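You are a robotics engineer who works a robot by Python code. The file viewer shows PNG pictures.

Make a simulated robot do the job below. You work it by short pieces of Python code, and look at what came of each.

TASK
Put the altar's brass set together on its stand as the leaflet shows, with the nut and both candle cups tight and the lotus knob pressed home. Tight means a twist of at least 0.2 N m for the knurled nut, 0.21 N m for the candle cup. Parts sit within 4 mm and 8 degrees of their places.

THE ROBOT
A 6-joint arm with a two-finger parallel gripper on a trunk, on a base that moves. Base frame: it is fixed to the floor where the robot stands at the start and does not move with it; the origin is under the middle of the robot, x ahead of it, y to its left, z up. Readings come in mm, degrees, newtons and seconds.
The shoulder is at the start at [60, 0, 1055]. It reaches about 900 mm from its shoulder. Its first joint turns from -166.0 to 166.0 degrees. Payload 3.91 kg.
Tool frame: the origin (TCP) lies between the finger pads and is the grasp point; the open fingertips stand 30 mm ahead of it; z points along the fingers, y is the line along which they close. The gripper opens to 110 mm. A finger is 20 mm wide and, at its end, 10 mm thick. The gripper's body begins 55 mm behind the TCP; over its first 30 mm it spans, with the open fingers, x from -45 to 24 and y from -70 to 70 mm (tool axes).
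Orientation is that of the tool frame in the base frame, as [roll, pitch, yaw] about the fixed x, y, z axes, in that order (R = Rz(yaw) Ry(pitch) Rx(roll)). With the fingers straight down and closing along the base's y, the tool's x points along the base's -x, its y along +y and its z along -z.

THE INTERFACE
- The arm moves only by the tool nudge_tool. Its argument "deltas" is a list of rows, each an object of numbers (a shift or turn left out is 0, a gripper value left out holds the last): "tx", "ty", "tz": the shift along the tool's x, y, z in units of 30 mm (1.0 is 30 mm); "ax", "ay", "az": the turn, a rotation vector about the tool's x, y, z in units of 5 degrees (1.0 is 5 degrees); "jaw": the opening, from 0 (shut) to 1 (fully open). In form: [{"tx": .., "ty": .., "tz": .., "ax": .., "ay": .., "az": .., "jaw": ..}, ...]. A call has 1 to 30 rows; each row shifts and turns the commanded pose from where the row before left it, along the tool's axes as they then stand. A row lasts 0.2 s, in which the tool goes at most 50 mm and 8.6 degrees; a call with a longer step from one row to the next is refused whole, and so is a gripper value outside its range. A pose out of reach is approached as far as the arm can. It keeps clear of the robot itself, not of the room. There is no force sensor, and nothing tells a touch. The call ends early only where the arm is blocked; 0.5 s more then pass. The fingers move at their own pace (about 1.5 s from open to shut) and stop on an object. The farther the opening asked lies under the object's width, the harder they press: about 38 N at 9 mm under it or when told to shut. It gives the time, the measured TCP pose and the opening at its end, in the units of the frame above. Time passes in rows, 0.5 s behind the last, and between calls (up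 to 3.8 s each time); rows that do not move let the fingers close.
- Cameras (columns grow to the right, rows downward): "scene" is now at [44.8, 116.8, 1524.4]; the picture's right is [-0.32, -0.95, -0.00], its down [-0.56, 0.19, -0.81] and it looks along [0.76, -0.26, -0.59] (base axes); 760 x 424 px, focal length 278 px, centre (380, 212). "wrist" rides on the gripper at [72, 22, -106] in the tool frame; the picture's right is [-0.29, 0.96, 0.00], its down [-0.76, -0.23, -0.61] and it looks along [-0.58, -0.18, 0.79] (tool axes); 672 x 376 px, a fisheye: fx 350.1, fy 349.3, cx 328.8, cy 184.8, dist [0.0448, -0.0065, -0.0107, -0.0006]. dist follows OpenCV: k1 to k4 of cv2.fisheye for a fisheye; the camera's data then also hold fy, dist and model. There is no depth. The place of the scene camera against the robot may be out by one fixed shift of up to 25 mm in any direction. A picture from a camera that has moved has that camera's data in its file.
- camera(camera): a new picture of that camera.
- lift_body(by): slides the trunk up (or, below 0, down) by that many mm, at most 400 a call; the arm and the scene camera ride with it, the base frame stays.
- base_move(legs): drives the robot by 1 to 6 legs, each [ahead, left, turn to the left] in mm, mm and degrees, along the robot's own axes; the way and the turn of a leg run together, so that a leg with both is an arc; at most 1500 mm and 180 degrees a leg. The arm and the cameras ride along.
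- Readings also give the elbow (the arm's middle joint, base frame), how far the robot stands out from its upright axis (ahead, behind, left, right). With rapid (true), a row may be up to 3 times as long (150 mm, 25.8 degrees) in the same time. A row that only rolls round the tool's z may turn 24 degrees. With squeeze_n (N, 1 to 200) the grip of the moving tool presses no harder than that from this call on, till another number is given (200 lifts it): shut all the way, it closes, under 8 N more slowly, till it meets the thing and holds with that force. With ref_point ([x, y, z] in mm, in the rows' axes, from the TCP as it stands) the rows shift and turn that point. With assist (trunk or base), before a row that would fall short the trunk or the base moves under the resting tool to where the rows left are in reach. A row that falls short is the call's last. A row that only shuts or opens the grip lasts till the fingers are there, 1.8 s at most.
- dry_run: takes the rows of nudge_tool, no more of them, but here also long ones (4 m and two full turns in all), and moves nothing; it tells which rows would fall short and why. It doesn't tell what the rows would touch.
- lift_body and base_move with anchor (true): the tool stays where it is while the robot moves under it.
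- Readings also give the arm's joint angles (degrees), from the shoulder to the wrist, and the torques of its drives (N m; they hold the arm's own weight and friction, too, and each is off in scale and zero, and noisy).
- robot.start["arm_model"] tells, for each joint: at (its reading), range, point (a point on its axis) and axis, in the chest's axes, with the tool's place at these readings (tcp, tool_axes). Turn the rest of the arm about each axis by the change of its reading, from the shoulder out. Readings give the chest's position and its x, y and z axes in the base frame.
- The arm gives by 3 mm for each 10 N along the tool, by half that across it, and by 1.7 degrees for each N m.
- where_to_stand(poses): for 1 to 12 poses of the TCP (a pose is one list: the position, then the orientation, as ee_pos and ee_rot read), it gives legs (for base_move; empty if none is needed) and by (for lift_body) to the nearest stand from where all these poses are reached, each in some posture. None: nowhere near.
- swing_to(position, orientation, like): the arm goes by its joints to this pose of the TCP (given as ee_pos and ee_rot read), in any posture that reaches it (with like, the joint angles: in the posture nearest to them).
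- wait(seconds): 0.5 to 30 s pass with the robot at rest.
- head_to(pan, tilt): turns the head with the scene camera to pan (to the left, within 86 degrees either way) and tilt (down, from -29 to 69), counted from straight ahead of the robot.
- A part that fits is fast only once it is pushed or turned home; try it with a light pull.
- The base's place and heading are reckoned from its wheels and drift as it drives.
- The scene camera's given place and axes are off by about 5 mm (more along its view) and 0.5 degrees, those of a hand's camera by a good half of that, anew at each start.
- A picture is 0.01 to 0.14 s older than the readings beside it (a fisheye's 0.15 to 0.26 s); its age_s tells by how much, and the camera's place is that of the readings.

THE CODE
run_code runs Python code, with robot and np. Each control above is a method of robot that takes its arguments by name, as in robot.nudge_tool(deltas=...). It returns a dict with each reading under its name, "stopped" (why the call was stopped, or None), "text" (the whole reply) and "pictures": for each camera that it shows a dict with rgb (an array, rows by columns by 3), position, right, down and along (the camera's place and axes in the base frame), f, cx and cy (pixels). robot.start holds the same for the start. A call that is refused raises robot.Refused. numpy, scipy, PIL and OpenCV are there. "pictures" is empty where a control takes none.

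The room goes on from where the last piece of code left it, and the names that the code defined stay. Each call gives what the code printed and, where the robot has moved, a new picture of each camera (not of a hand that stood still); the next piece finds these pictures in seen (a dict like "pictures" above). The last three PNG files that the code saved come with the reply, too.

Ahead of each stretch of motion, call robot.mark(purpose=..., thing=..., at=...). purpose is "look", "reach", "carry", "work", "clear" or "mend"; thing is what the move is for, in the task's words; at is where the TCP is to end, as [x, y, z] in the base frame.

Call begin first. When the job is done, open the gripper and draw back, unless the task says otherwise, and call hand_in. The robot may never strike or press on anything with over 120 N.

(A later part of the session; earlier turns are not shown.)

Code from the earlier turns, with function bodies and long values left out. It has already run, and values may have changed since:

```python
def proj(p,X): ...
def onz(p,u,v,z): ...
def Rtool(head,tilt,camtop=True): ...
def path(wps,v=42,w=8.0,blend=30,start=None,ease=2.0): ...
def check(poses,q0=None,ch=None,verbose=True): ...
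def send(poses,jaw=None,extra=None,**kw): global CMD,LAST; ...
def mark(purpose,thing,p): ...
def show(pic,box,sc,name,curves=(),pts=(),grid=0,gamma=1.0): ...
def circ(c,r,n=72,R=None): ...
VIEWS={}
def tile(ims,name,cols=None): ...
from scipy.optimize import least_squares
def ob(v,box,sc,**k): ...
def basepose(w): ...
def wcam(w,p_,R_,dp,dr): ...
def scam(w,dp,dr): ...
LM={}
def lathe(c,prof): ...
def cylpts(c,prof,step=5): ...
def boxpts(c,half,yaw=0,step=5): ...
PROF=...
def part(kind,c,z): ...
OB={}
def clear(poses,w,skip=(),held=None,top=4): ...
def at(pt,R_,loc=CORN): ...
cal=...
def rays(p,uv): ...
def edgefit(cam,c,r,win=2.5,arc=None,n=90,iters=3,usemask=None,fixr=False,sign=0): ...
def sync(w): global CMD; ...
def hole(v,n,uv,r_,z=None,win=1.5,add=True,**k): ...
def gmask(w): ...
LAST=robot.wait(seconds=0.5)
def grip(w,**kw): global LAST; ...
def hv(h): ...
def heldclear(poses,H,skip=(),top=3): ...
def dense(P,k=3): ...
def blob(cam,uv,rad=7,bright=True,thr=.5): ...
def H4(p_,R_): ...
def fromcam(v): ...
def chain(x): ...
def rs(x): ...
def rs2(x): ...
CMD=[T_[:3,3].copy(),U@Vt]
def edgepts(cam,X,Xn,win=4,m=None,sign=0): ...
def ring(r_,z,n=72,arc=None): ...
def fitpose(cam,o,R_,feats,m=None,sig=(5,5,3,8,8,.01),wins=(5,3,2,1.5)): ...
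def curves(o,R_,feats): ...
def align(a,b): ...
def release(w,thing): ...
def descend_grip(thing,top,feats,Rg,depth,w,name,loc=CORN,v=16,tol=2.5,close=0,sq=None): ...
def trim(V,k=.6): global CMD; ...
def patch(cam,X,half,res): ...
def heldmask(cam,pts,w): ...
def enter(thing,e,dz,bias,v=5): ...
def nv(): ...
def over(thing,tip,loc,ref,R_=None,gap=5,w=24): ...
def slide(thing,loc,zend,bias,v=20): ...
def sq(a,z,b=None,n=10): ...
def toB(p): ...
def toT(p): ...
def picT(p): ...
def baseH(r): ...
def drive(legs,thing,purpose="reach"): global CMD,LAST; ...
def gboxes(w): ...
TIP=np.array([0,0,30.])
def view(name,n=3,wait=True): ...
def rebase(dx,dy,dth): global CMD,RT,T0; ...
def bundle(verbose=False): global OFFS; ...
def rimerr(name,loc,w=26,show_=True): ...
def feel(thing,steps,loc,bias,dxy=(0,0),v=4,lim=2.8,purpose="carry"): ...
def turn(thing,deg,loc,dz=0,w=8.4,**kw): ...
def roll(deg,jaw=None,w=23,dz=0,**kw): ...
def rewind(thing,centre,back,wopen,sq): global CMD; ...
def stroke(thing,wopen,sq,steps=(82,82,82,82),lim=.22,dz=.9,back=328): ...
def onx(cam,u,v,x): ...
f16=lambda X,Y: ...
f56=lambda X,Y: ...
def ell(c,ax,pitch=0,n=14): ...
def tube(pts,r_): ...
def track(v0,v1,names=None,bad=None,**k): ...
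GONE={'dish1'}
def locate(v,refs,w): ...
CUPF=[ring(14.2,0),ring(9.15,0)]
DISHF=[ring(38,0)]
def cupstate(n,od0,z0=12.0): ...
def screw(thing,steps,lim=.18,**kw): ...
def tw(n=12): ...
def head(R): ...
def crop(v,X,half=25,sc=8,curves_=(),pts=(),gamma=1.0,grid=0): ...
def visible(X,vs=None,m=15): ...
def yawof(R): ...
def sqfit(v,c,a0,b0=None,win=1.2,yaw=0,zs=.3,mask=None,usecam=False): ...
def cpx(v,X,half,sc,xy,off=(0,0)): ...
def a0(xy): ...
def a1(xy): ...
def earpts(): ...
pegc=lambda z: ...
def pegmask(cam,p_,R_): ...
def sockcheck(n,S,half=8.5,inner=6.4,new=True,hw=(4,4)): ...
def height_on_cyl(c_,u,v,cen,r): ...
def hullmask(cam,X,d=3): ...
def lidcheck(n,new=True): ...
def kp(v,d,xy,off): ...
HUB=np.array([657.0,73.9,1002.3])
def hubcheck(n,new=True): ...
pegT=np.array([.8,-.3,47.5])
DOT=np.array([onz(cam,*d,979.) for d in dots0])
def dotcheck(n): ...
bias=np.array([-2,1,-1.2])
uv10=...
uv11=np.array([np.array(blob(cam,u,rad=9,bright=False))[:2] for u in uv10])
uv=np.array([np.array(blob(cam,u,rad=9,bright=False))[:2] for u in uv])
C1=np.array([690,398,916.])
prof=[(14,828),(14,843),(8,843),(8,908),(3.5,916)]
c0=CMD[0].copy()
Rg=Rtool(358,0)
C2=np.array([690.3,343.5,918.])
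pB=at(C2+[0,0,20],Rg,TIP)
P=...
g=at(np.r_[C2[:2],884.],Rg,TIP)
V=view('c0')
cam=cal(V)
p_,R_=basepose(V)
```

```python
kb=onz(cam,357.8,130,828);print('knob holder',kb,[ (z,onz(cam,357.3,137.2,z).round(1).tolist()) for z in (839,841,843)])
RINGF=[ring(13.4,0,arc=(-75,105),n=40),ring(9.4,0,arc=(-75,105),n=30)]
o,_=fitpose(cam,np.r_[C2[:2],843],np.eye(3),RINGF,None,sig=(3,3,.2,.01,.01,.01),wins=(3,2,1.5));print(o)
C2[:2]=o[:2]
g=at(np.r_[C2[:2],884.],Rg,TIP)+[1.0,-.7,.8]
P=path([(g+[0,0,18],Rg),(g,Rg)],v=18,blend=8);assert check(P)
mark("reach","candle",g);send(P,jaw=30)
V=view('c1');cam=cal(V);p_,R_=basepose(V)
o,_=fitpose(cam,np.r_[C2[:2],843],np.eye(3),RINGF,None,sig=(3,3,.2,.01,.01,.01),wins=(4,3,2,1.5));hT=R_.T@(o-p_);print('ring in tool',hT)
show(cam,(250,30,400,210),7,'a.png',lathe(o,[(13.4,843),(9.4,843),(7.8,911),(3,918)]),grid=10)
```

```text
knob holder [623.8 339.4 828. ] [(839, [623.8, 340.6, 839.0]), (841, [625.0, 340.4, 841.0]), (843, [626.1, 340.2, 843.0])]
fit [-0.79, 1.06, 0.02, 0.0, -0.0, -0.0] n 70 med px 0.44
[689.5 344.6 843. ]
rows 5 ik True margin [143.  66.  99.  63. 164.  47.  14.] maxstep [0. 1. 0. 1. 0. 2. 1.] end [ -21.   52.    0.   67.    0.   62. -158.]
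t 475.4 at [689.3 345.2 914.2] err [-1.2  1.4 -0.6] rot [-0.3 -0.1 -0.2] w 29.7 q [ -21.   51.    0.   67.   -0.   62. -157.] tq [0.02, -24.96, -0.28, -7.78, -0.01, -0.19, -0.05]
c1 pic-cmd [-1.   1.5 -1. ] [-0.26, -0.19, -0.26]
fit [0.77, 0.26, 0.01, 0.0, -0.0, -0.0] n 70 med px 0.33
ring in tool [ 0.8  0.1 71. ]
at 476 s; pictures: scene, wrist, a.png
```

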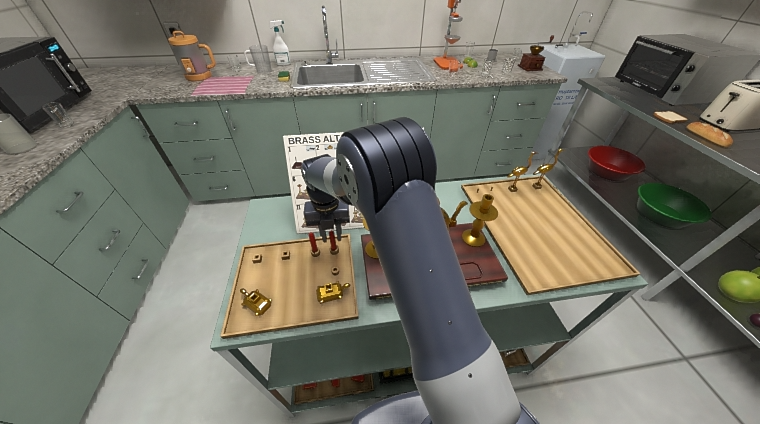

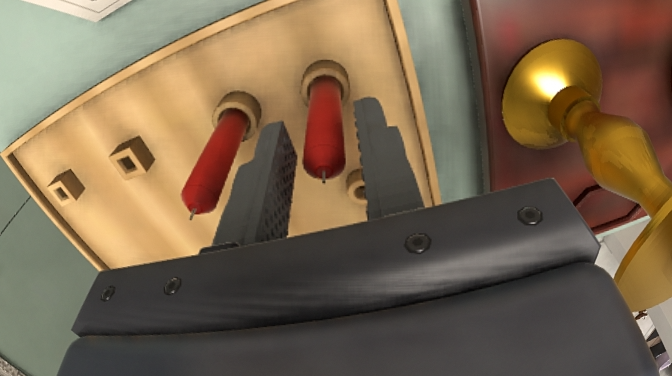

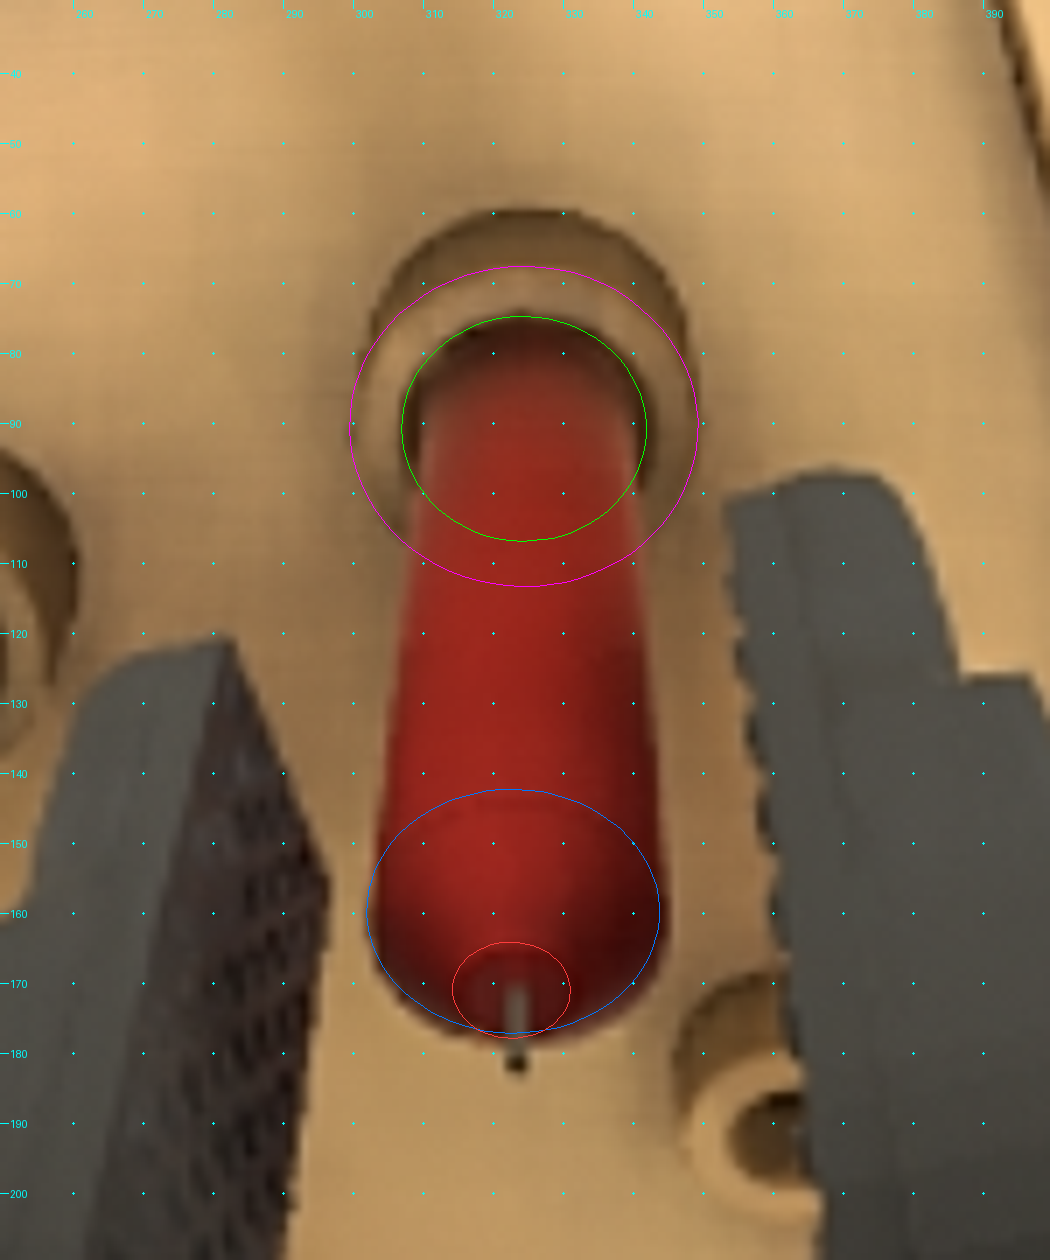

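```python
grip(0,squeeze_n=18)
OB.pop('can2');GONE.add('can2');pegT=np.array([.7,0,86.]);HELD=part('candle',[0,0],0)*[1,1,-1]+pegT
CUPR=np.array([656.4,-71.2,1020.2]);CUPL=np.array([657.6,220.5,1020.2])
R1=Rtool(315,0);pA=at(CUPR+[0,0,22],R1,pegT)+[1.2,0,0];c0=CMD[0].copy()
P=path([(c0+[0,2,150],CMD[1]),(np.array([600,260,1140.]),Rtool(350,0)),(np.array([580,80,1150.]),Rtool(330,0)),(np.r_[pA[0]-12,pA[1]+10,1152.],R1),(pA+[0,0,12],R1),(pA,R1)],v=42,blend=[45,50,50,20,8])
print(check(P),clear(P,16,[]),heldclear(P,HELD,[]))
```

```text
grip 14.8 None [-1.6  1.2 -0.5] [-0.89, -23.98, -0.37, -7.43, -0.08, -0.03, -0.01]
rows 18 ik True margin [139.  67.  99.  50. 164.  24.  11.] maxstep [6. 6. 0. 7. 0. 5. 1.] end [  25.   37.    0.   53.    0.   90. -160.]
clear [('dishL', (18.4, 'body', 0)), ('can1', (25.0, 'fing', 0)), ('cupL', (40.6, 'body', 0)), ('stemL', (45.3, 'body', 0))]
held [('cupR', (22.3, 17)), ('can1', (32.6, 0)), ('rodR', (45.1, 17))]
True 18.4 22.3
at 477 s; pictures: scene, wrist
```

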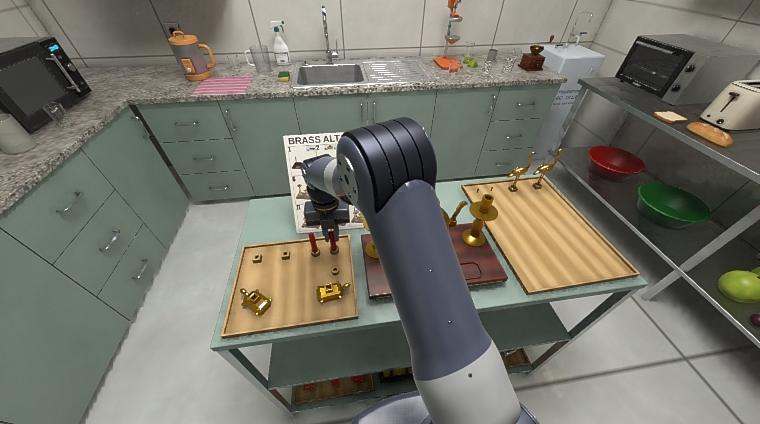

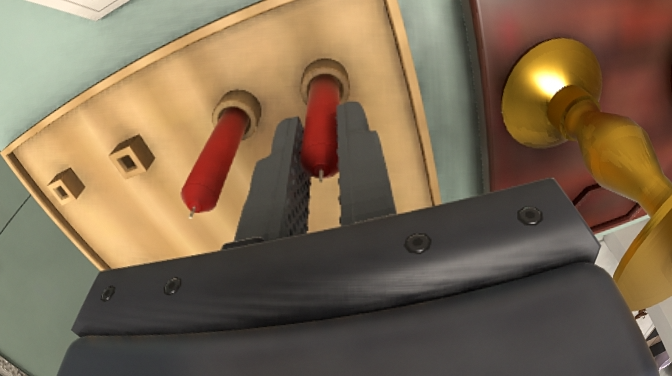

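```python
mark("carry","candle",pA);send(P)
def cancheck(n,CUP,new=True,fitpeg=False):
    global pegT
    V=view(n) if new else VIEWS[n];cam=cal(V);p_,R_=basepose(V);m=hullmask(cam,HELD@R_.T+p_,5)|gmask(15)
    h=head(R_)+17
    if fitpeg:
        b,_=fitpose(cam,p_+R_@pegT,np.eye(3),[ring(7.8,0,arc=(h-80,h+80),n=30)],None,sig=(2,2,.1,.01,.01,.01),wins=(2.5,2,1.5));print('candle foot in tool',R_.T@(b-p_))
    o,_=fitpose(cam,CUP,np.eye(3),[ring(14.2,0),ring(9.15,0)],m,sig=(3,3,.3,.01,.01,.01),wins=(3,2,1.5))
    od,_=fitpose(cam,CUP-[0,0,48],np.eye(3),DISHF,m,sig=(3,3,.3,.01,.01,.01),wins=(4,3,2,1.5))
    e=p_+R_@pegT-o;print('cup',o,'dish',od,'e',e,'bias',p_-CMD[0])
    u=proj(cam,CUP)[0];show(cam,(u[0]-70,u[1]-70,u[0]+70,u[1]+50),8,'a.png',curves(o,np.eye(3),CUPF)+[circ(p_+R_@pegT,7.8)]+curves(od,np.eye(3),DISHF));return e,p_-CMD[0]
e,bias=cancheck('c2',CUPR,fitpeg=True)
```

```text
t 481.3 at [ 656.   -71.5 1128.3] err [-1.1 -0.8  0.1] rot [ 0.1 -0.1  0. ] w 14.8 q [  25.   37.    0.   54.    0.   90. -160.] tq [0.02, -22.15, -0.26, -9.62, -0.02, -0.18, -0.07]
c2 pic-cmd [-1.7 -3.4  1.4] [0.02, 0.05, -0.07]
fit [0.46, 0.18, 0.0, 0.0, -0.0, -0.0] n 29 med px 0.35
candle foot in tool [ 0.9 -0.5 86. ]
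fit [0.54, -0.86, -0.09, -0.0, -0.0, -0.0] n 73 med px 0.29
fit [-0.0, -1.04, 0.59, 0.0, 0.0, 0.0] n 58 med px 0.16
cup [ 656.9  -72.1 1020.1] dish [656.4 -72.2 972.8] e [-0.3 -1.7 22.7] bias [-1.  -2.6  0.6]
at 482 s; pictures: scene, wrist, a.png
```

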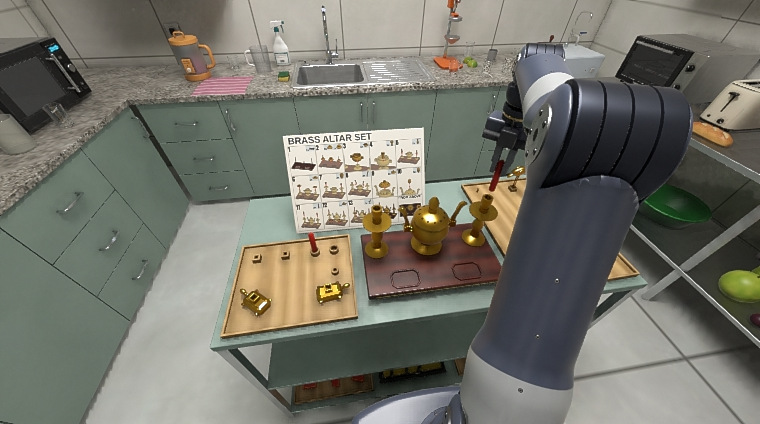

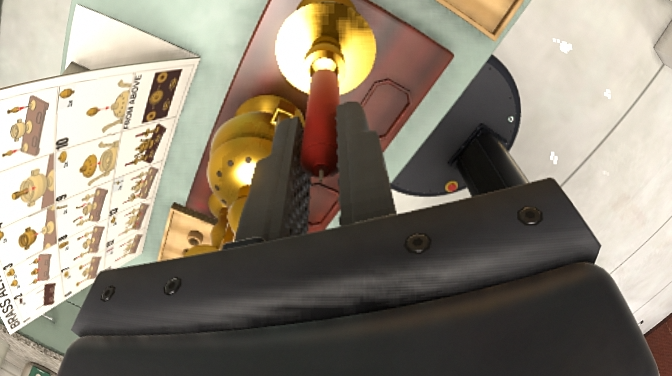

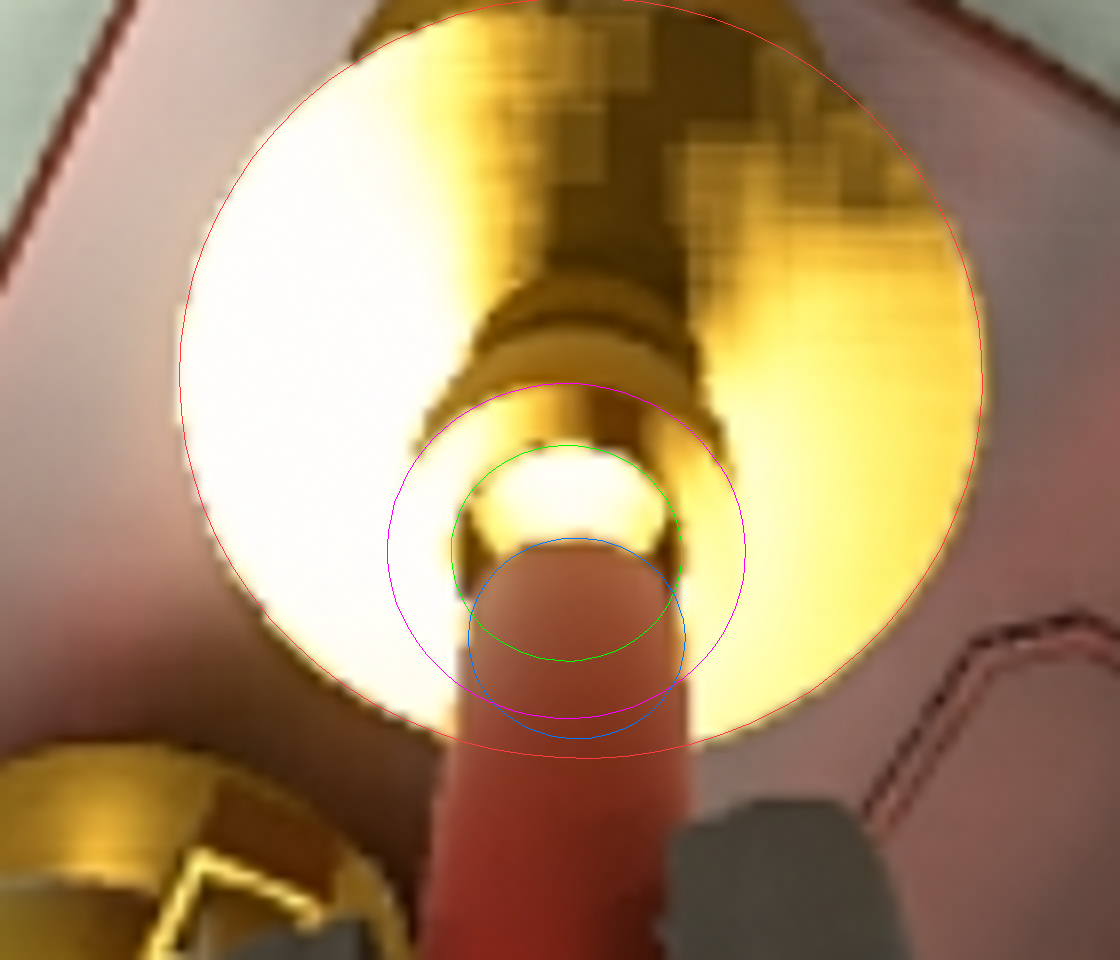

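```python
pegT=np.array([.7,-.5,86.]);e=np.array([-.1,-1.3,22.7])
t=CMD[0]+[-.6*e[0],-.6*e[1],-(e[2]-5.5)]
mark("carry","candle",t);send(path([(t+[0,0,6],CMD[1]),(t,CMD[1])],v=12,blend=4))
e,bias=cancheck('c3',CUPR)
```

```text
t 482.6 at [ 654.7  -68.6 1111.2] err [-2.4  1.4  0.2] rot [0.1 0.  0. ] w 14.8 q [  24.   37.    0.   56.    0.   87. -160.] tq [-0.1, -22.59, -0.17, -9.57, 0.0, -0.19, -0.04]
c3 pic-cmd [-1.7 -1.   0.8] [0.02, -0.01, -0.07]
fit [-0.14, 0.27, -0.1, 0.0, -0.0, 0.0] n 69 med px 0.35
fit [-0.79, 0.05, 0.19, 0.0, 0.0, 0.0] n 55 med px 0.16
cup [ 656.3  -70.9 1020.1] dish [655.6 -71.2 972.4] e [-0.2  1.1  5.5] bias [-2.1  0.2  0.6]
at 483 s; pictures: scene, wrist, a.png
```

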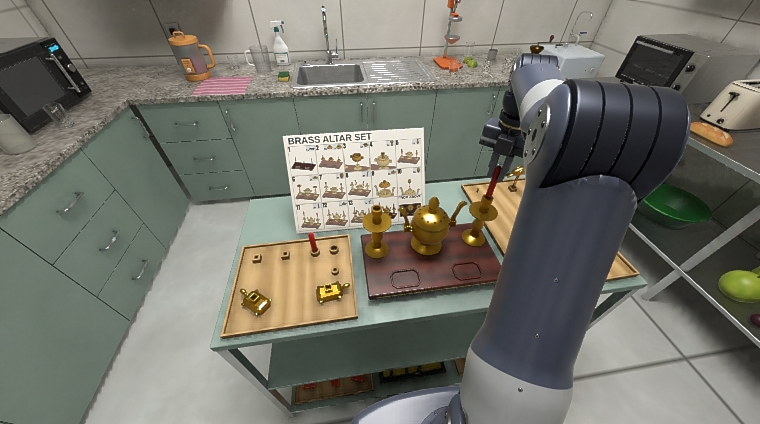

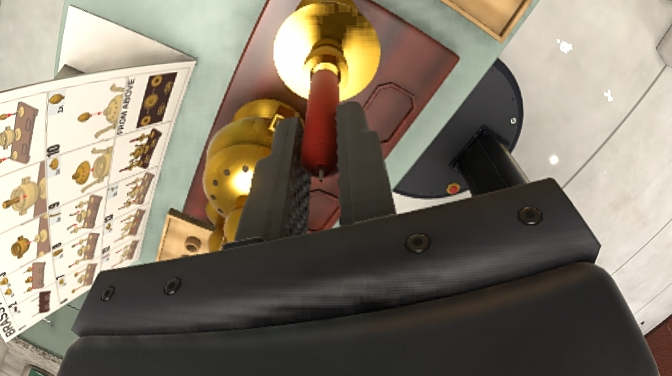

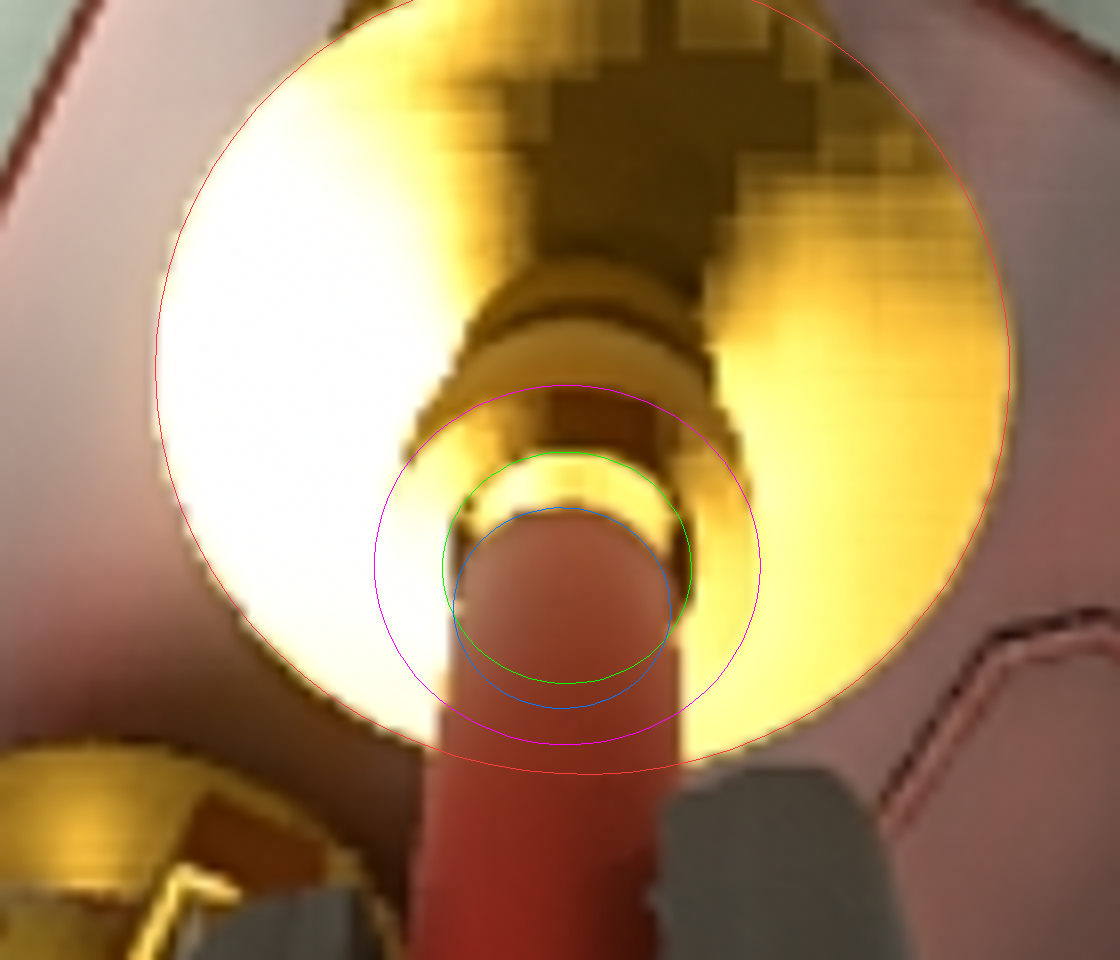

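```python
gz,dt=enter("candle",np.array([-.2,.7,0]),11,bias,v=4.5)
if gz<2 and dt[3]<2.5:
    hit=feel("candle",[7,2.5,2,2,2],pegT,bias+[0,0,-.8],lim=1.7,v=5);print(hit)
e,b_=cancheck('c4',CUPR)
```

```text
t 484.5 at [ 656.1  -70.3 1100.5] err [-1.3  0.3  0.5] rot [0.1 0.  0. ] w 14.8 q [  24.   37.    0.   58.    0.   85. -160.] tq [0.12, -22.35, -0.11, -9.65, -0.03, -0.13, -0.06]
give [ 0.8  0.2 -0.1] dtq [ 0.2 -0.2  0.1  0.2 -0.1 -0.  -0. ]
t 485.4 at [ 654.1  -70.1 1094.9] err [-3.3  0.5  1.9] rot [0.1 0.  0. ] w 14.8 q [  24.   37.    0.   58.    0.   84. -160.] tq [-0.09, -21.57, -0.22, -9.46, 0.02, -0.15, -0.06]
   point [ 655.   -70.1 1008.9] give [-1.2  0.3  2.1] dtq [-0.2  0.8 -0.1  0.2  0.1 -0.   0. ]
t 486.1 at [ 655.8  -70.1 1091.1] err [-1.6  0.5  0.6] rot [0.1 0.  0. ] w 14.8 q [  24.   37.    0.   59.    0.   84. -160.] tq [-0.48, -21.63, 0.01, -9.62, -0.03, -0.21, 0.01]
   point [ 656.6  -70.  1005.1] give [0.5 0.4 0.8] dtq [-0.6  0.7  0.1  0.   0.  -0.1  0.1]
t 486.6 at [ 655.9  -69.6 1090.1] err [-1.4  1.   1.6] rot [0.1 0.  0. ] w 14.8 q [  24.   37.    0.   59.    0.   84. -160.] tq [-0.18, -22.65, -0.37, -9.71, 0.02, -0.15, -0.05]
   point [ 656.8  -69.5 1004.1] give [0.6 0.9 1.8] dtq [-0.3 -0.3 -0.3 -0.1  0.1 -0.   0. ]
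t 487.2 at [ 656.5  -70.3 1089.5] err [-0.9  0.4  3. ] rot [0.1 0.  0. ] w 14.8 q [  24.   37.    0.   59.    0.   83. -160.] tq [-0.13, -21.95, -0.19, -9.33, 0.01, -0.2, -0.04]
   point [ 657.3  -70.2 1003.5] give [1.2 0.2 3.2] dtq [-0.2  0.4 -0.1  0.3  0.  -0.1  0. ]
True
c4 pic-cmd [-3.  -1.5  3.1] [-0.05, -0.01, -0.1]
fit [0.12, -1.21, -0.21, -0.0, -0.0, -0.0] n 40 med px 0.24
fit [-0.09, -1.39, 0.78, 0.0, 0.0, 0.0] n 58 med px 0.21
cup [ 656.5  -72.4 1020. ] dish [656.3 -72.6 973. ] e [ -0.3   1.1 -16.4] bias [-2.  -0.6  3.1]
at 488 s; pictures: scene, wrist, a.png
```

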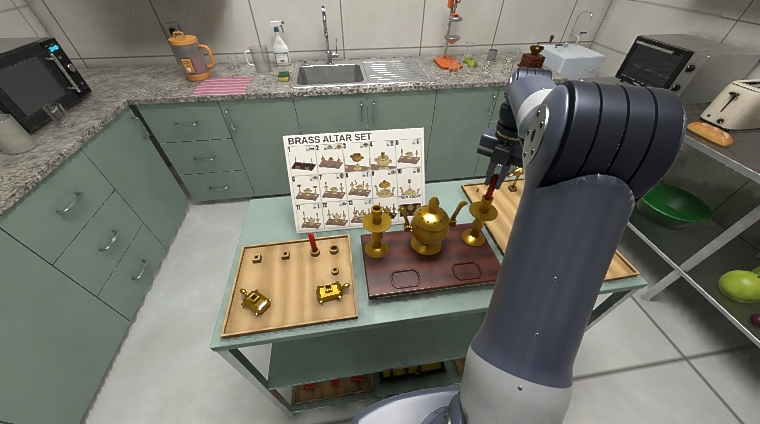

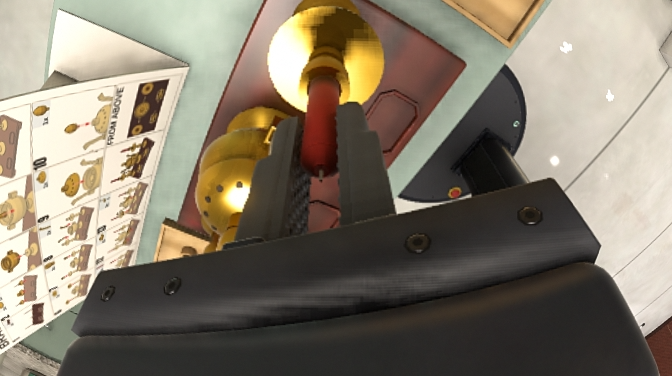

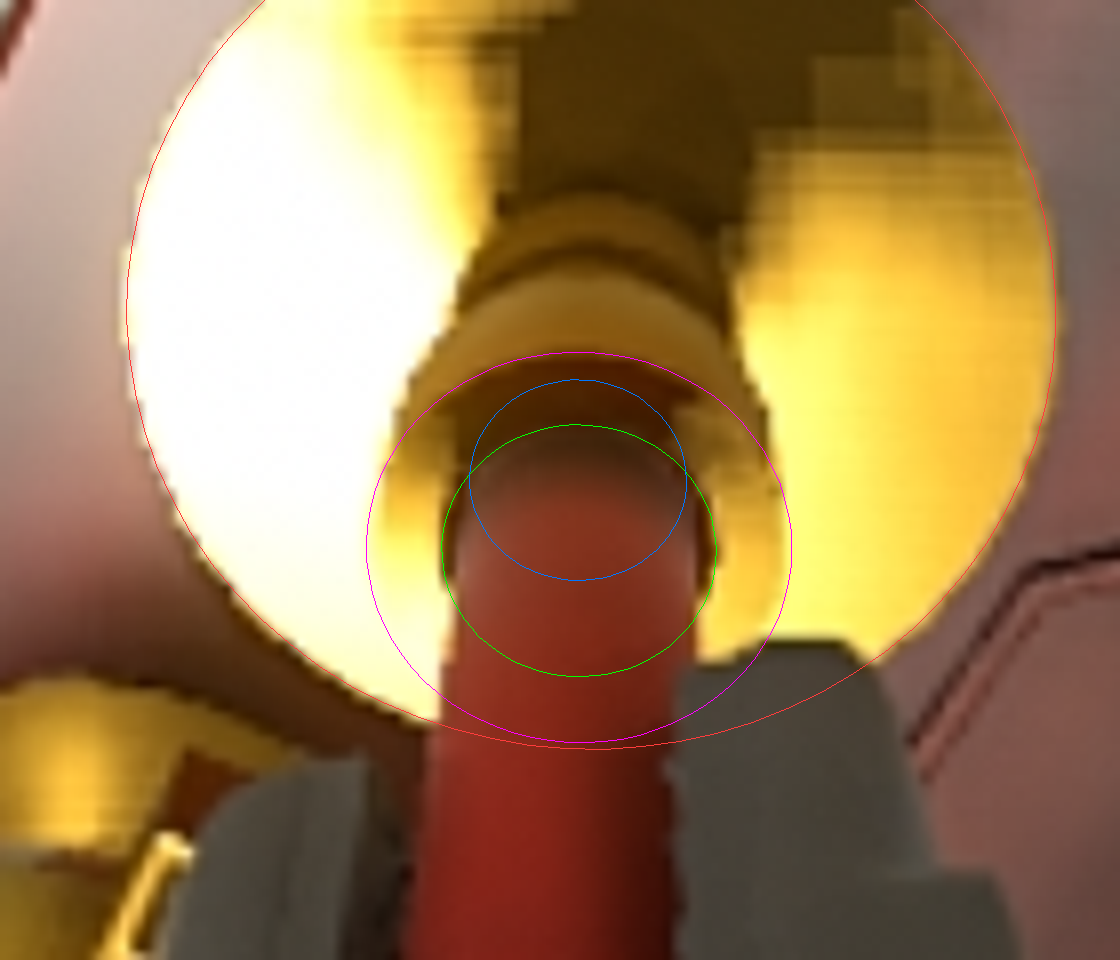

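```python
c_=cal(VIEWS['cb0']);print([(r,861-height_on_cyl(c_,324.8,95.8,np.array([720.7,498.4,861.]),r)) for r in (7.8,8.2)])
hit=feel("candle",[2.5],pegT,np.array([-1.5,0,1.]),lim=1.5,v=4);print(hit)
```

```text
[(7.8, array([ 15.5, -21.2])), (8.2, array([ 16.4, -22.1]))]
t 488.1 at [ 656.3  -70.1 1089.1] err [-1.   0.5  5.1] rot [ 0.1 -0.2  0. ] w 14.8 q [  24.   37.    0.   59.    0.   83. -160.] tq [-0.08, -18.35, -0.02, -6.97, 0.06, -0.23, -0.03]
   point [ 657.5  -70.2 1003.1] give [0.5 0.5 4.1] dtq [ 0.   4.1 -0.1  3.   0.1 -0.1 -0. ]
True
at 488 s; pictures: scene, wrist
```

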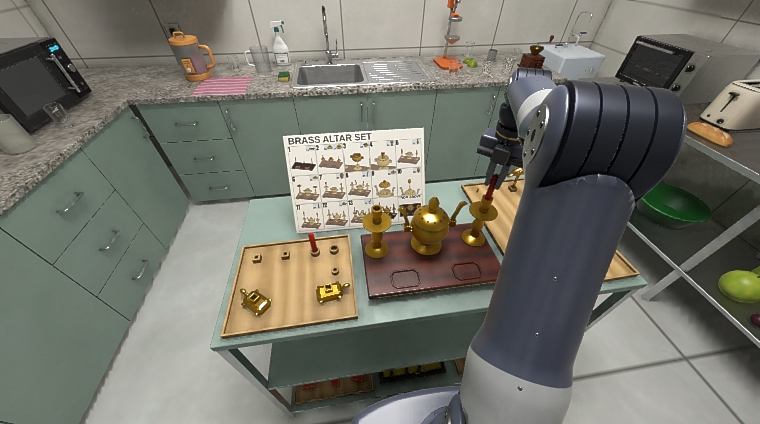

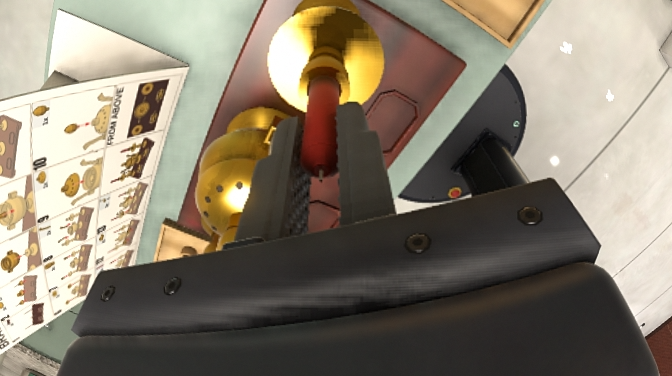

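```python
OB['canR']=part('candle',CUPR[:2],1003.2)
release(32,"candle");HELD=None;c0=CMD[0].copy()
Rg=Rtool(2,0);C1=np.array([690.0,399.3,918.]);pB=at(C1+[0,0,20],Rg,TIP)
P=path([(c0+[0,0,76],CMD[1]),(np.array([640,120,1140.]),Rtool(335,0)),(pB+[-6,-30,115],Rg),(pB+[0,0,22],Rg),(pB,Rg)],v=44,blend=[20,50,40,12])
print(check(P),clear(P,32,[]));clear(P[3:],32,[])
mark("reach","second candle",pB);send(P)
V=view('c5');cam=cal(V);p_,R_=basepose(V)
o,_=fitpose(cam,np.r_[C1[:2],843],np.eye(3),RINGF,None,sig=(3,3,.2,.01,.01,.01),wins=(4,3,2,1.5));print(o,p_-CMD[0])
show(cam,(250,0,400,170),7,'a.png',lathe(o,[(13.4,843),(9.4,843),(7.8,911),(3,918)]),grid=10)
```

```text
grip 32.1 None [-1.7 -0.5 -1. ] [-0.25, -22.71, -0.35, -9.66, -0.01, -0.17, -0.02]
rows 17 ik True margin [138.  68.  99.  49. 164.  21.  12.] maxstep [5. 4. 0. 6. 0. 5. 1.] end [ -26.   50.    0.   59.   -0.   71. -156.]
clear [('canR', (7.4, 'tip', 0)), ('can1', (23.1, 'tip', 16)), ('cupR', (44.5, 'tip', 0)), ('cupL', (56.7, 'tip', 10))]
True 7.4
clear [('can1', (23.1, 'tip', 13)), ('canR', (41.5, 'tip', 0)), ('cupL', (56.7, 'tip', 7)), ('knob', (74.4, 'tip', 3))]
t 493.3 at [687.4 398.3 967.3] err [-2.6 -1.  -0.7] rot [-0.1 -0.3 -0.3] w 32.1 q [ -26.   50.    0.   60.   -0.   70. -156.] tq [0.33, -25.98, 0.04, -8.7, -0.01, -0.2, -0.09]
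c5 pic-cmd [-2.2 -0.8 -1.6] [-0.07, -0.29, -0.35]
fit [0.49, 0.08, 0.03, 0.0, -0.0, -0.0] n 70 med px 0.37
[690.5 399.4 843. ] [-2.4 -1.  -1.2]
at 494 s; pictures: scene, wrist, a.png
```

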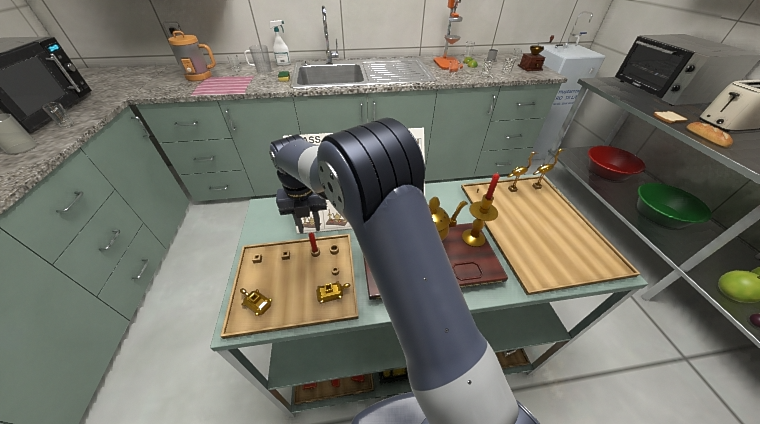

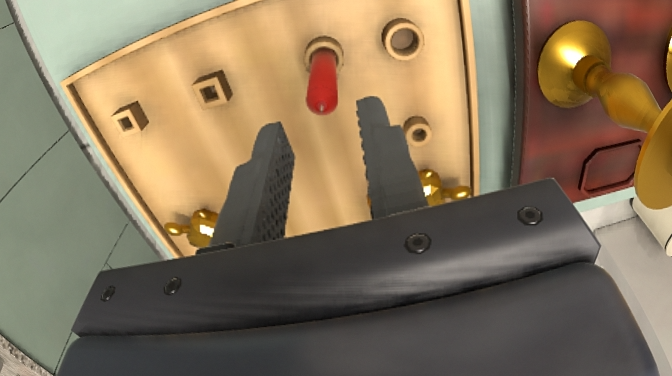

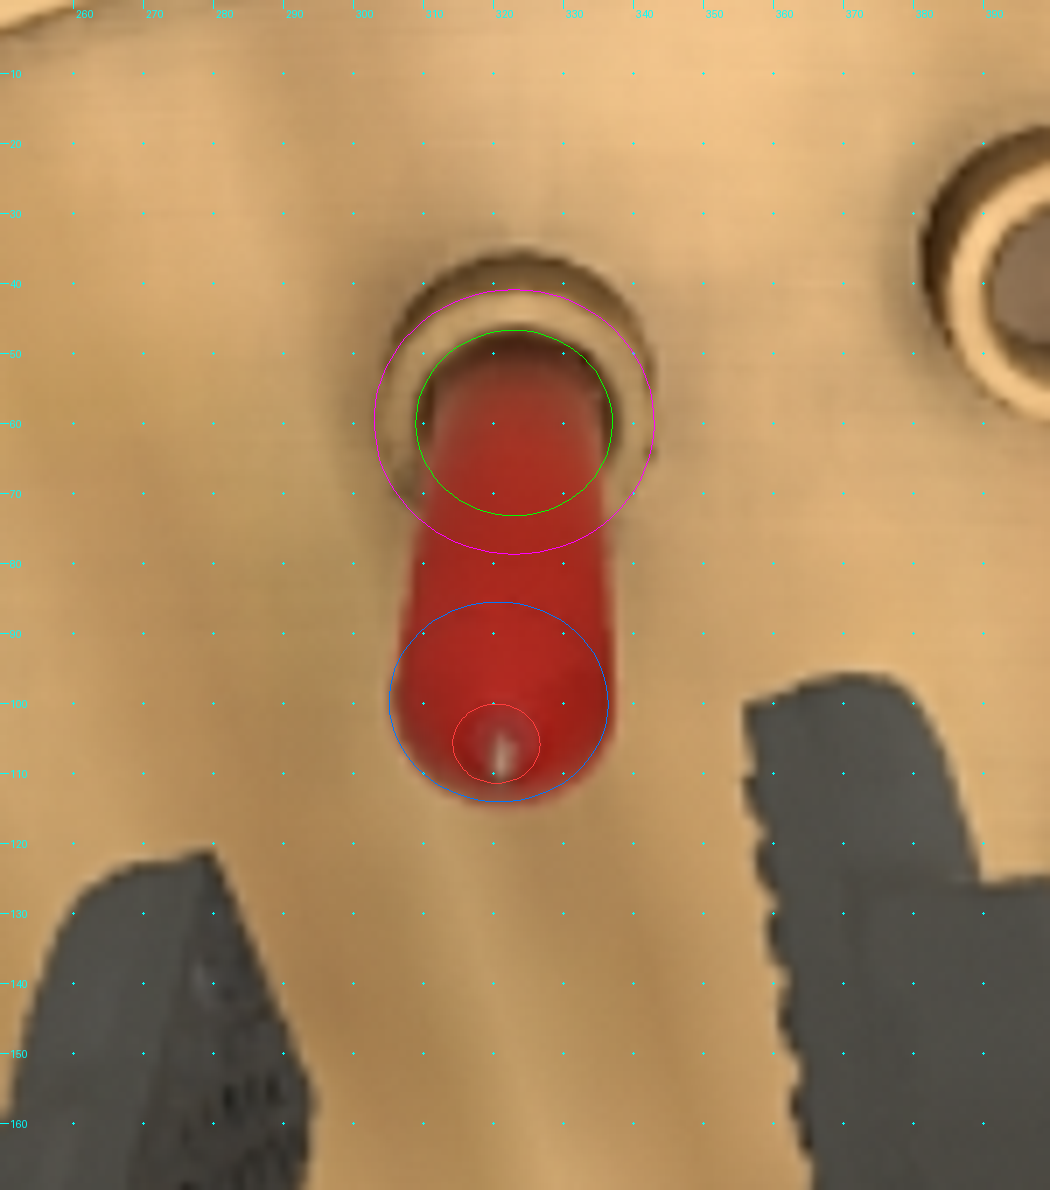

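```python
C1[:2]=o[:2]
g=at(np.r_[C1[:2],884.],Rg,TIP)+[1.0,-.8,.8]
P=path([(g+[0,0,18],Rg),(g,Rg)],v=18,blend=8);assert check(P)
mark("reach","second candle",g);send(P)
V=view('c6');cam=cal(V);p_,R_=basepose(V)
o,_=fitpose(cam,np.r_[C1[:2],843],np.eye(3),RINGF,None,sig=(3,3,.2,.01,.01,.01),wins=(4,3,2,1.5));hT=R_.T@(o-p_);print('ring in tool',hT)
show(cam,(250,30,400,210),7,'b.png',lathe(o,[(13.4,843),(9.4,843),(7.8,911),(3,918)]),grid=10)
if abs(hT[0])<2.5 and abs(hT[1])<1.8:
    grip(0,squeeze_n=18);print(LAST['width'])
    assert 13<LAST['width']<17
    OB.pop('can1');GONE.add('can1');pegT=np.array([hT[0],-.5,hT[2]+15]);HELD=part('candle',[0,0],0)*[1,1,-1]+pegT
    R1=Rtool(348,0);pA=at(CUPL+[0,0,22],R1,pegT)+[1.2,0,0];c0=CMD[0].copy()
    P=path([(c0+[0,0,150],CMD[1]),(np.r_[pA[0]+8,pA[1]+60,1152.],R1),(pA+[0,0,16],R1),(pA,R1)],v=42,blend=[60,30,10])
    ok=check(P);print(clear(P,16,[]));hc=heldclear(P,HELD,[])
    if ok and hc>15:
        mark("carry","second candle",pA);send(P)
        e,bias=cancheck('c7',CUPL,fitpeg=True)
```

```text
rows 5 ik True margin [138.  63.  99.  57. 164.  45.  15.] maxstep [0. 1. 0. 1. 0. 2. 1.] end [ -26.   55.    0.   61.    0.   65. -157.]
t 495.1 at [690.7 398.8 915.2] err [-0.8  0.2  0.4] rot [-0.1 -0.3 -0.3] w 32.1 q [ -26.   54.    0.   61.   -0.   64. -156.] tq [-0.16, -25.71, -0.12, -8.93, 0.03, -0.17, -0.05]
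c6 pic-cmd [-0.6 -1.5  0.4] [-0.22, -0.39, -0.45]
fit [-0.68, -0.16, -0.09, -0.0, -0.0, -0.0] n 70 med px 0.39
ring in tool [-1.5 -1.5 72.3]
grip 15.0 None [-0.6  0.8  0.4] [1.15, -26.2, -0.23, -7.5, -0.23, 0.14, -0.1]
15.0
rows 11 ik True margin [138.  64.  99.  51. 164.  25.  12.] maxstep [4. 4. 0. 3. 0. 5. 3.] end [  -8.   30.    0.   64.    0.   86. -160.]
clear [('tray', (66.9, 'tip', 0)), ('dishL', (69.3, 'body', 0)), ('cupL', (79.5, 'tip', 10)), ('leaf', (94.6, 'cam', 0))]
66.9
held [('cupL', (22.2, 10)), ('rodL', (45.1, 10)), ('dishL', (57.2, 10))]
t 499.8 at [ 660.6  220.8 1129.3] err [ 0.4  1.1 -0.2] rot [0.2 0.2 0. ] w 15.0 q [  -8.   30.    0.   64.    0.   86. -160.] tq [-0.33, -19.68, -0.15, -10.34, 0.01, -0.13, 0.0]
c7 pic-cmd [-0.   0.7  0.8] [0.09, 0.06, 0.08]
fit [0.1, 0.36, 0.0, 0.0, -0.0, 0.0] n 30 med px 0.14
candle foot in tool [-1.5 -0.9 87.3]
fit [0.3, -0.11, -0.23, -0.0, -0.0, 0.0] n 93 med px 0.32
fit [-0.06, -0.48, -0.09, -0.0, -0.0, -0.0] n 60 med px 0.17
cup [ 657.9  220.4 1020. ] dish [657.5 220.  972.1] e [ 0.8  1.1 22.7] bias [0.  0.8 0.5]
at 500 s; pictures: scene, wrist, b.png, a.png
```

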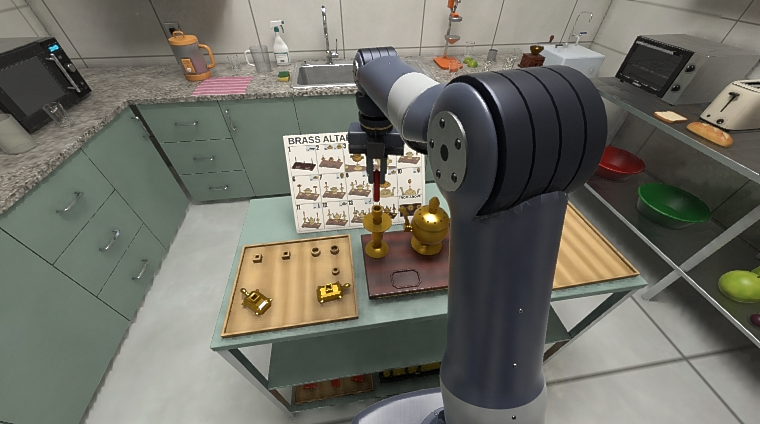

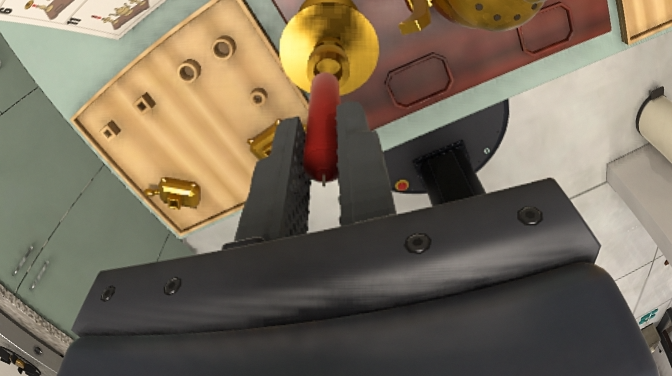

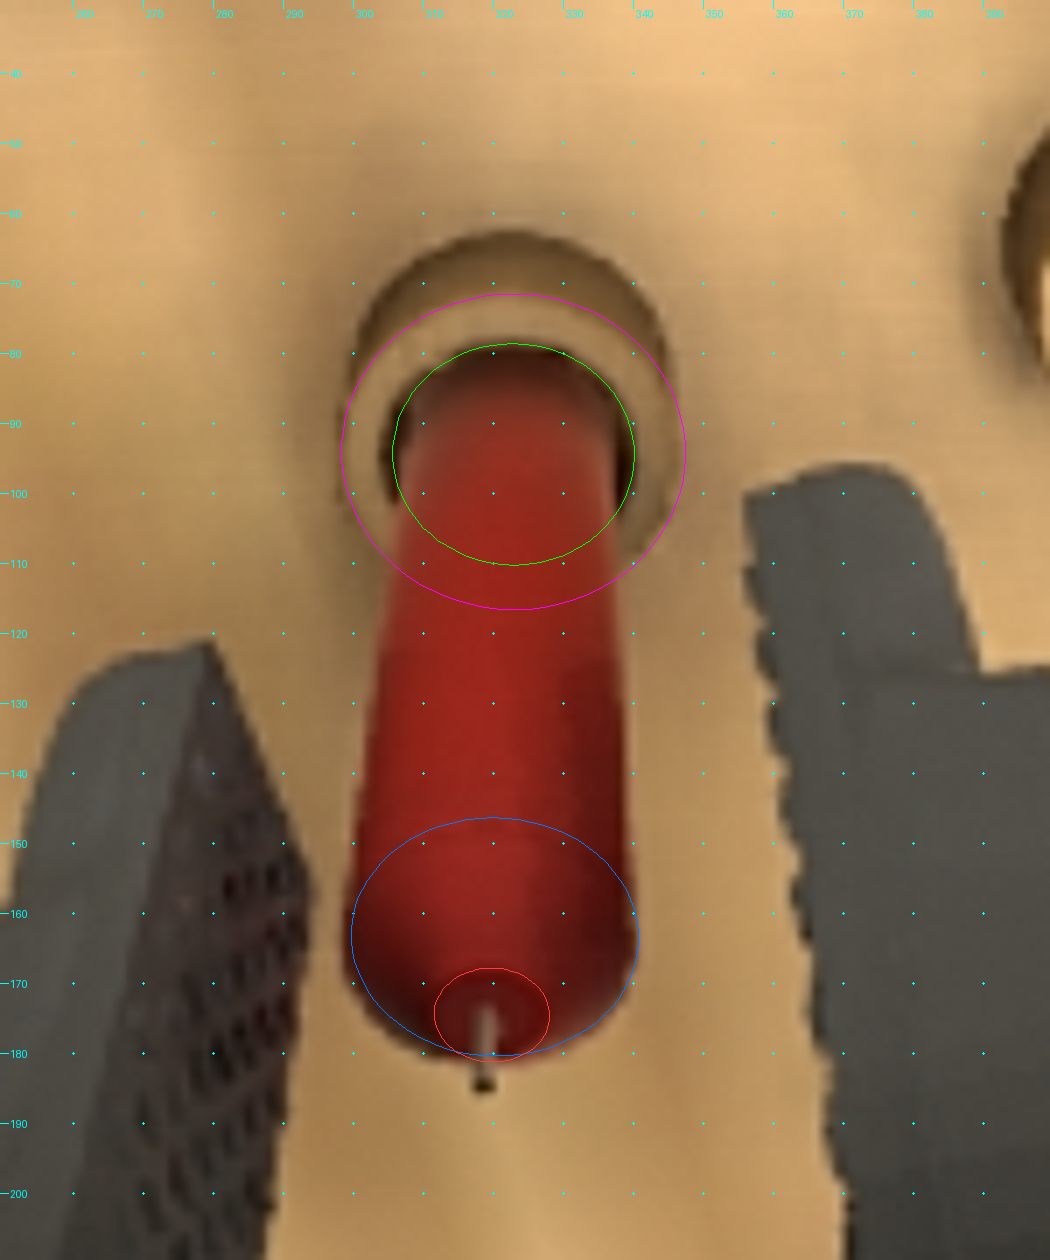

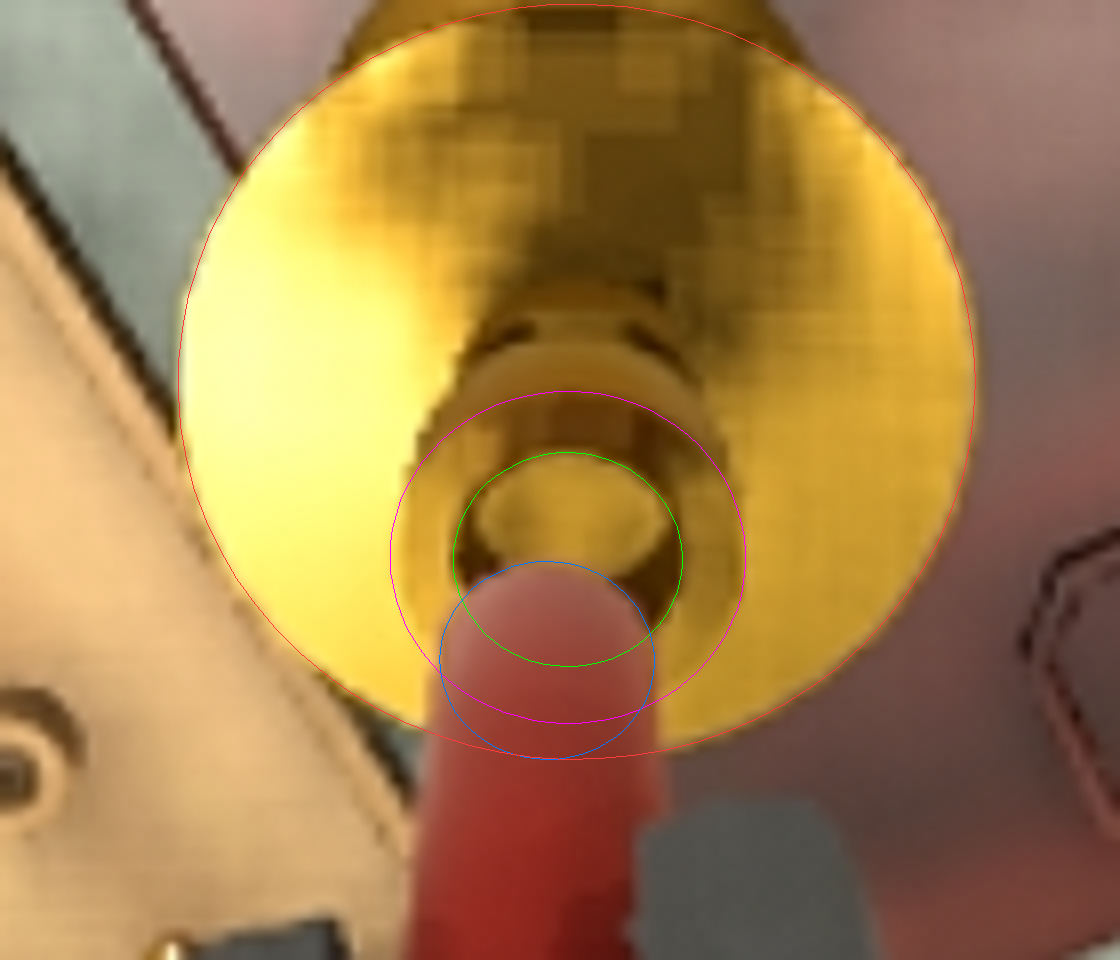

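```python
pegT=np.array([-1.5,-.8,87.3]);e=np.array([.9,1.4,22.7])
t=CMD[0]+[-.3*e[0],-.7*e[1],-(e[2]-5.5)]
mark("carry","second candle",t);send(path([(t+[0,0,6],CMD[1]),(t,CMD[1])],v=12,blend=4))
e,bias=cancheck('c8',CUPL)
if np.hypot(*e[:2])<1.7:
    gz,dt=enter("second candle",e*.65,e[2]+5.5,bias,v=4.5)
    if gz<2.2 and dt[3]<2.5:
        hit=feel("second candle",[10,2.5,2],pegT,bias,lim=1.7,v=5);print(hit)
    e,b_=cancheck('c9',CUPL)
```

```text
t 501.3 at [ 660.9  219.9 1112.9] err [1.  1.2 0.6] rot [0.3 0.3 0.1] w 14.9 q [  -8.   30.    0.   66.    0.   84. -160.] tq [-0.48, -20.22, -0.08, -9.69, -0.02, -0.23, 0.0]
c8 pic-cmd [-0.4  0.4  1.5] [0.06, 0.01, 0.04]
fit [0.31, 0.41, -0.65, -0.0, -0.0, -0.0] n 65 med px 0.27
fit [0.22, -0.06, -0.04, 0.0, 0.0, -0.0] n 59 med px 0.2
cup [ 657.9  220.9 1019.5] dish [657.8 220.4 972.2] e [ 0.9 -0.   6.6] bias [0.3 0.8 1.1]
t 503.0 at [ 658.6  220.5 1101.6] err [-0.7  1.7  1.4] rot [0.3 0.3 0. ] w 14.9 q [  -8.   30.    0.   68.    0.   82. -160.] tq [-0.24, -19.51, -0.13, -9.67, 0.01, -0.19, -0.08]
give [-1.   0.9  0.3] dtq [-0.1  0.4  0.1  0.2  0.  -0.1 -0.1]
t 504.7 at [ 657.7  219.9 1091.2] err [-1.6  1.2  1. ] rot [0.3 0.1 0. ] w 14.9 q [  -8.   31.    0.   69.    0.   80. -160.] tq [-0.19, -19.92, -0.26, -8.58, -0.29, -0.03, -0.01]
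   point [ 656.2  221.5 1003.9] give [-1.9  0.4 -0.1] dtq [ 0.  -0.4 -0.1  1.1 -0.3  0.2  0.1]
t 505.5 at [ 658.1  221.  1087.5] err [-1.3  2.3 -0.2] rot [-0.1 -0.6  0.1] w 14.9 q [  -8.   30.    0.   70.   -0.   79. -160.] tq [0.57, -18.61, -0.28, -7.12, -0.24, 0.32, -0.03]
   point [ 657.7  221.9 1000.2] give [-1.6  1.4 -1.3] dtq [ 0.8  0.9 -0.2  2.5 -0.2  0.5  0.1]
True
c9 pic-cmd [-1.9  1.3  2.9] [-0.09, -0.4, 0.07]
fit [0.66, 0.36, -0.82, -0.0, -0.0, -0.0] n 38 med px 0.38
fit [0.45, 0.04, -0.42, -0.0, -0.0, -0.0] n 57 med px 0.16
cup [ 658.3  220.9 1019.4] dish [658.  220.5 971.8] e [ -1.2   0.6 -17.6] bias [-1.6  1.8  1.3]
at 506 s; pictures: scene, wrist, a.png
```

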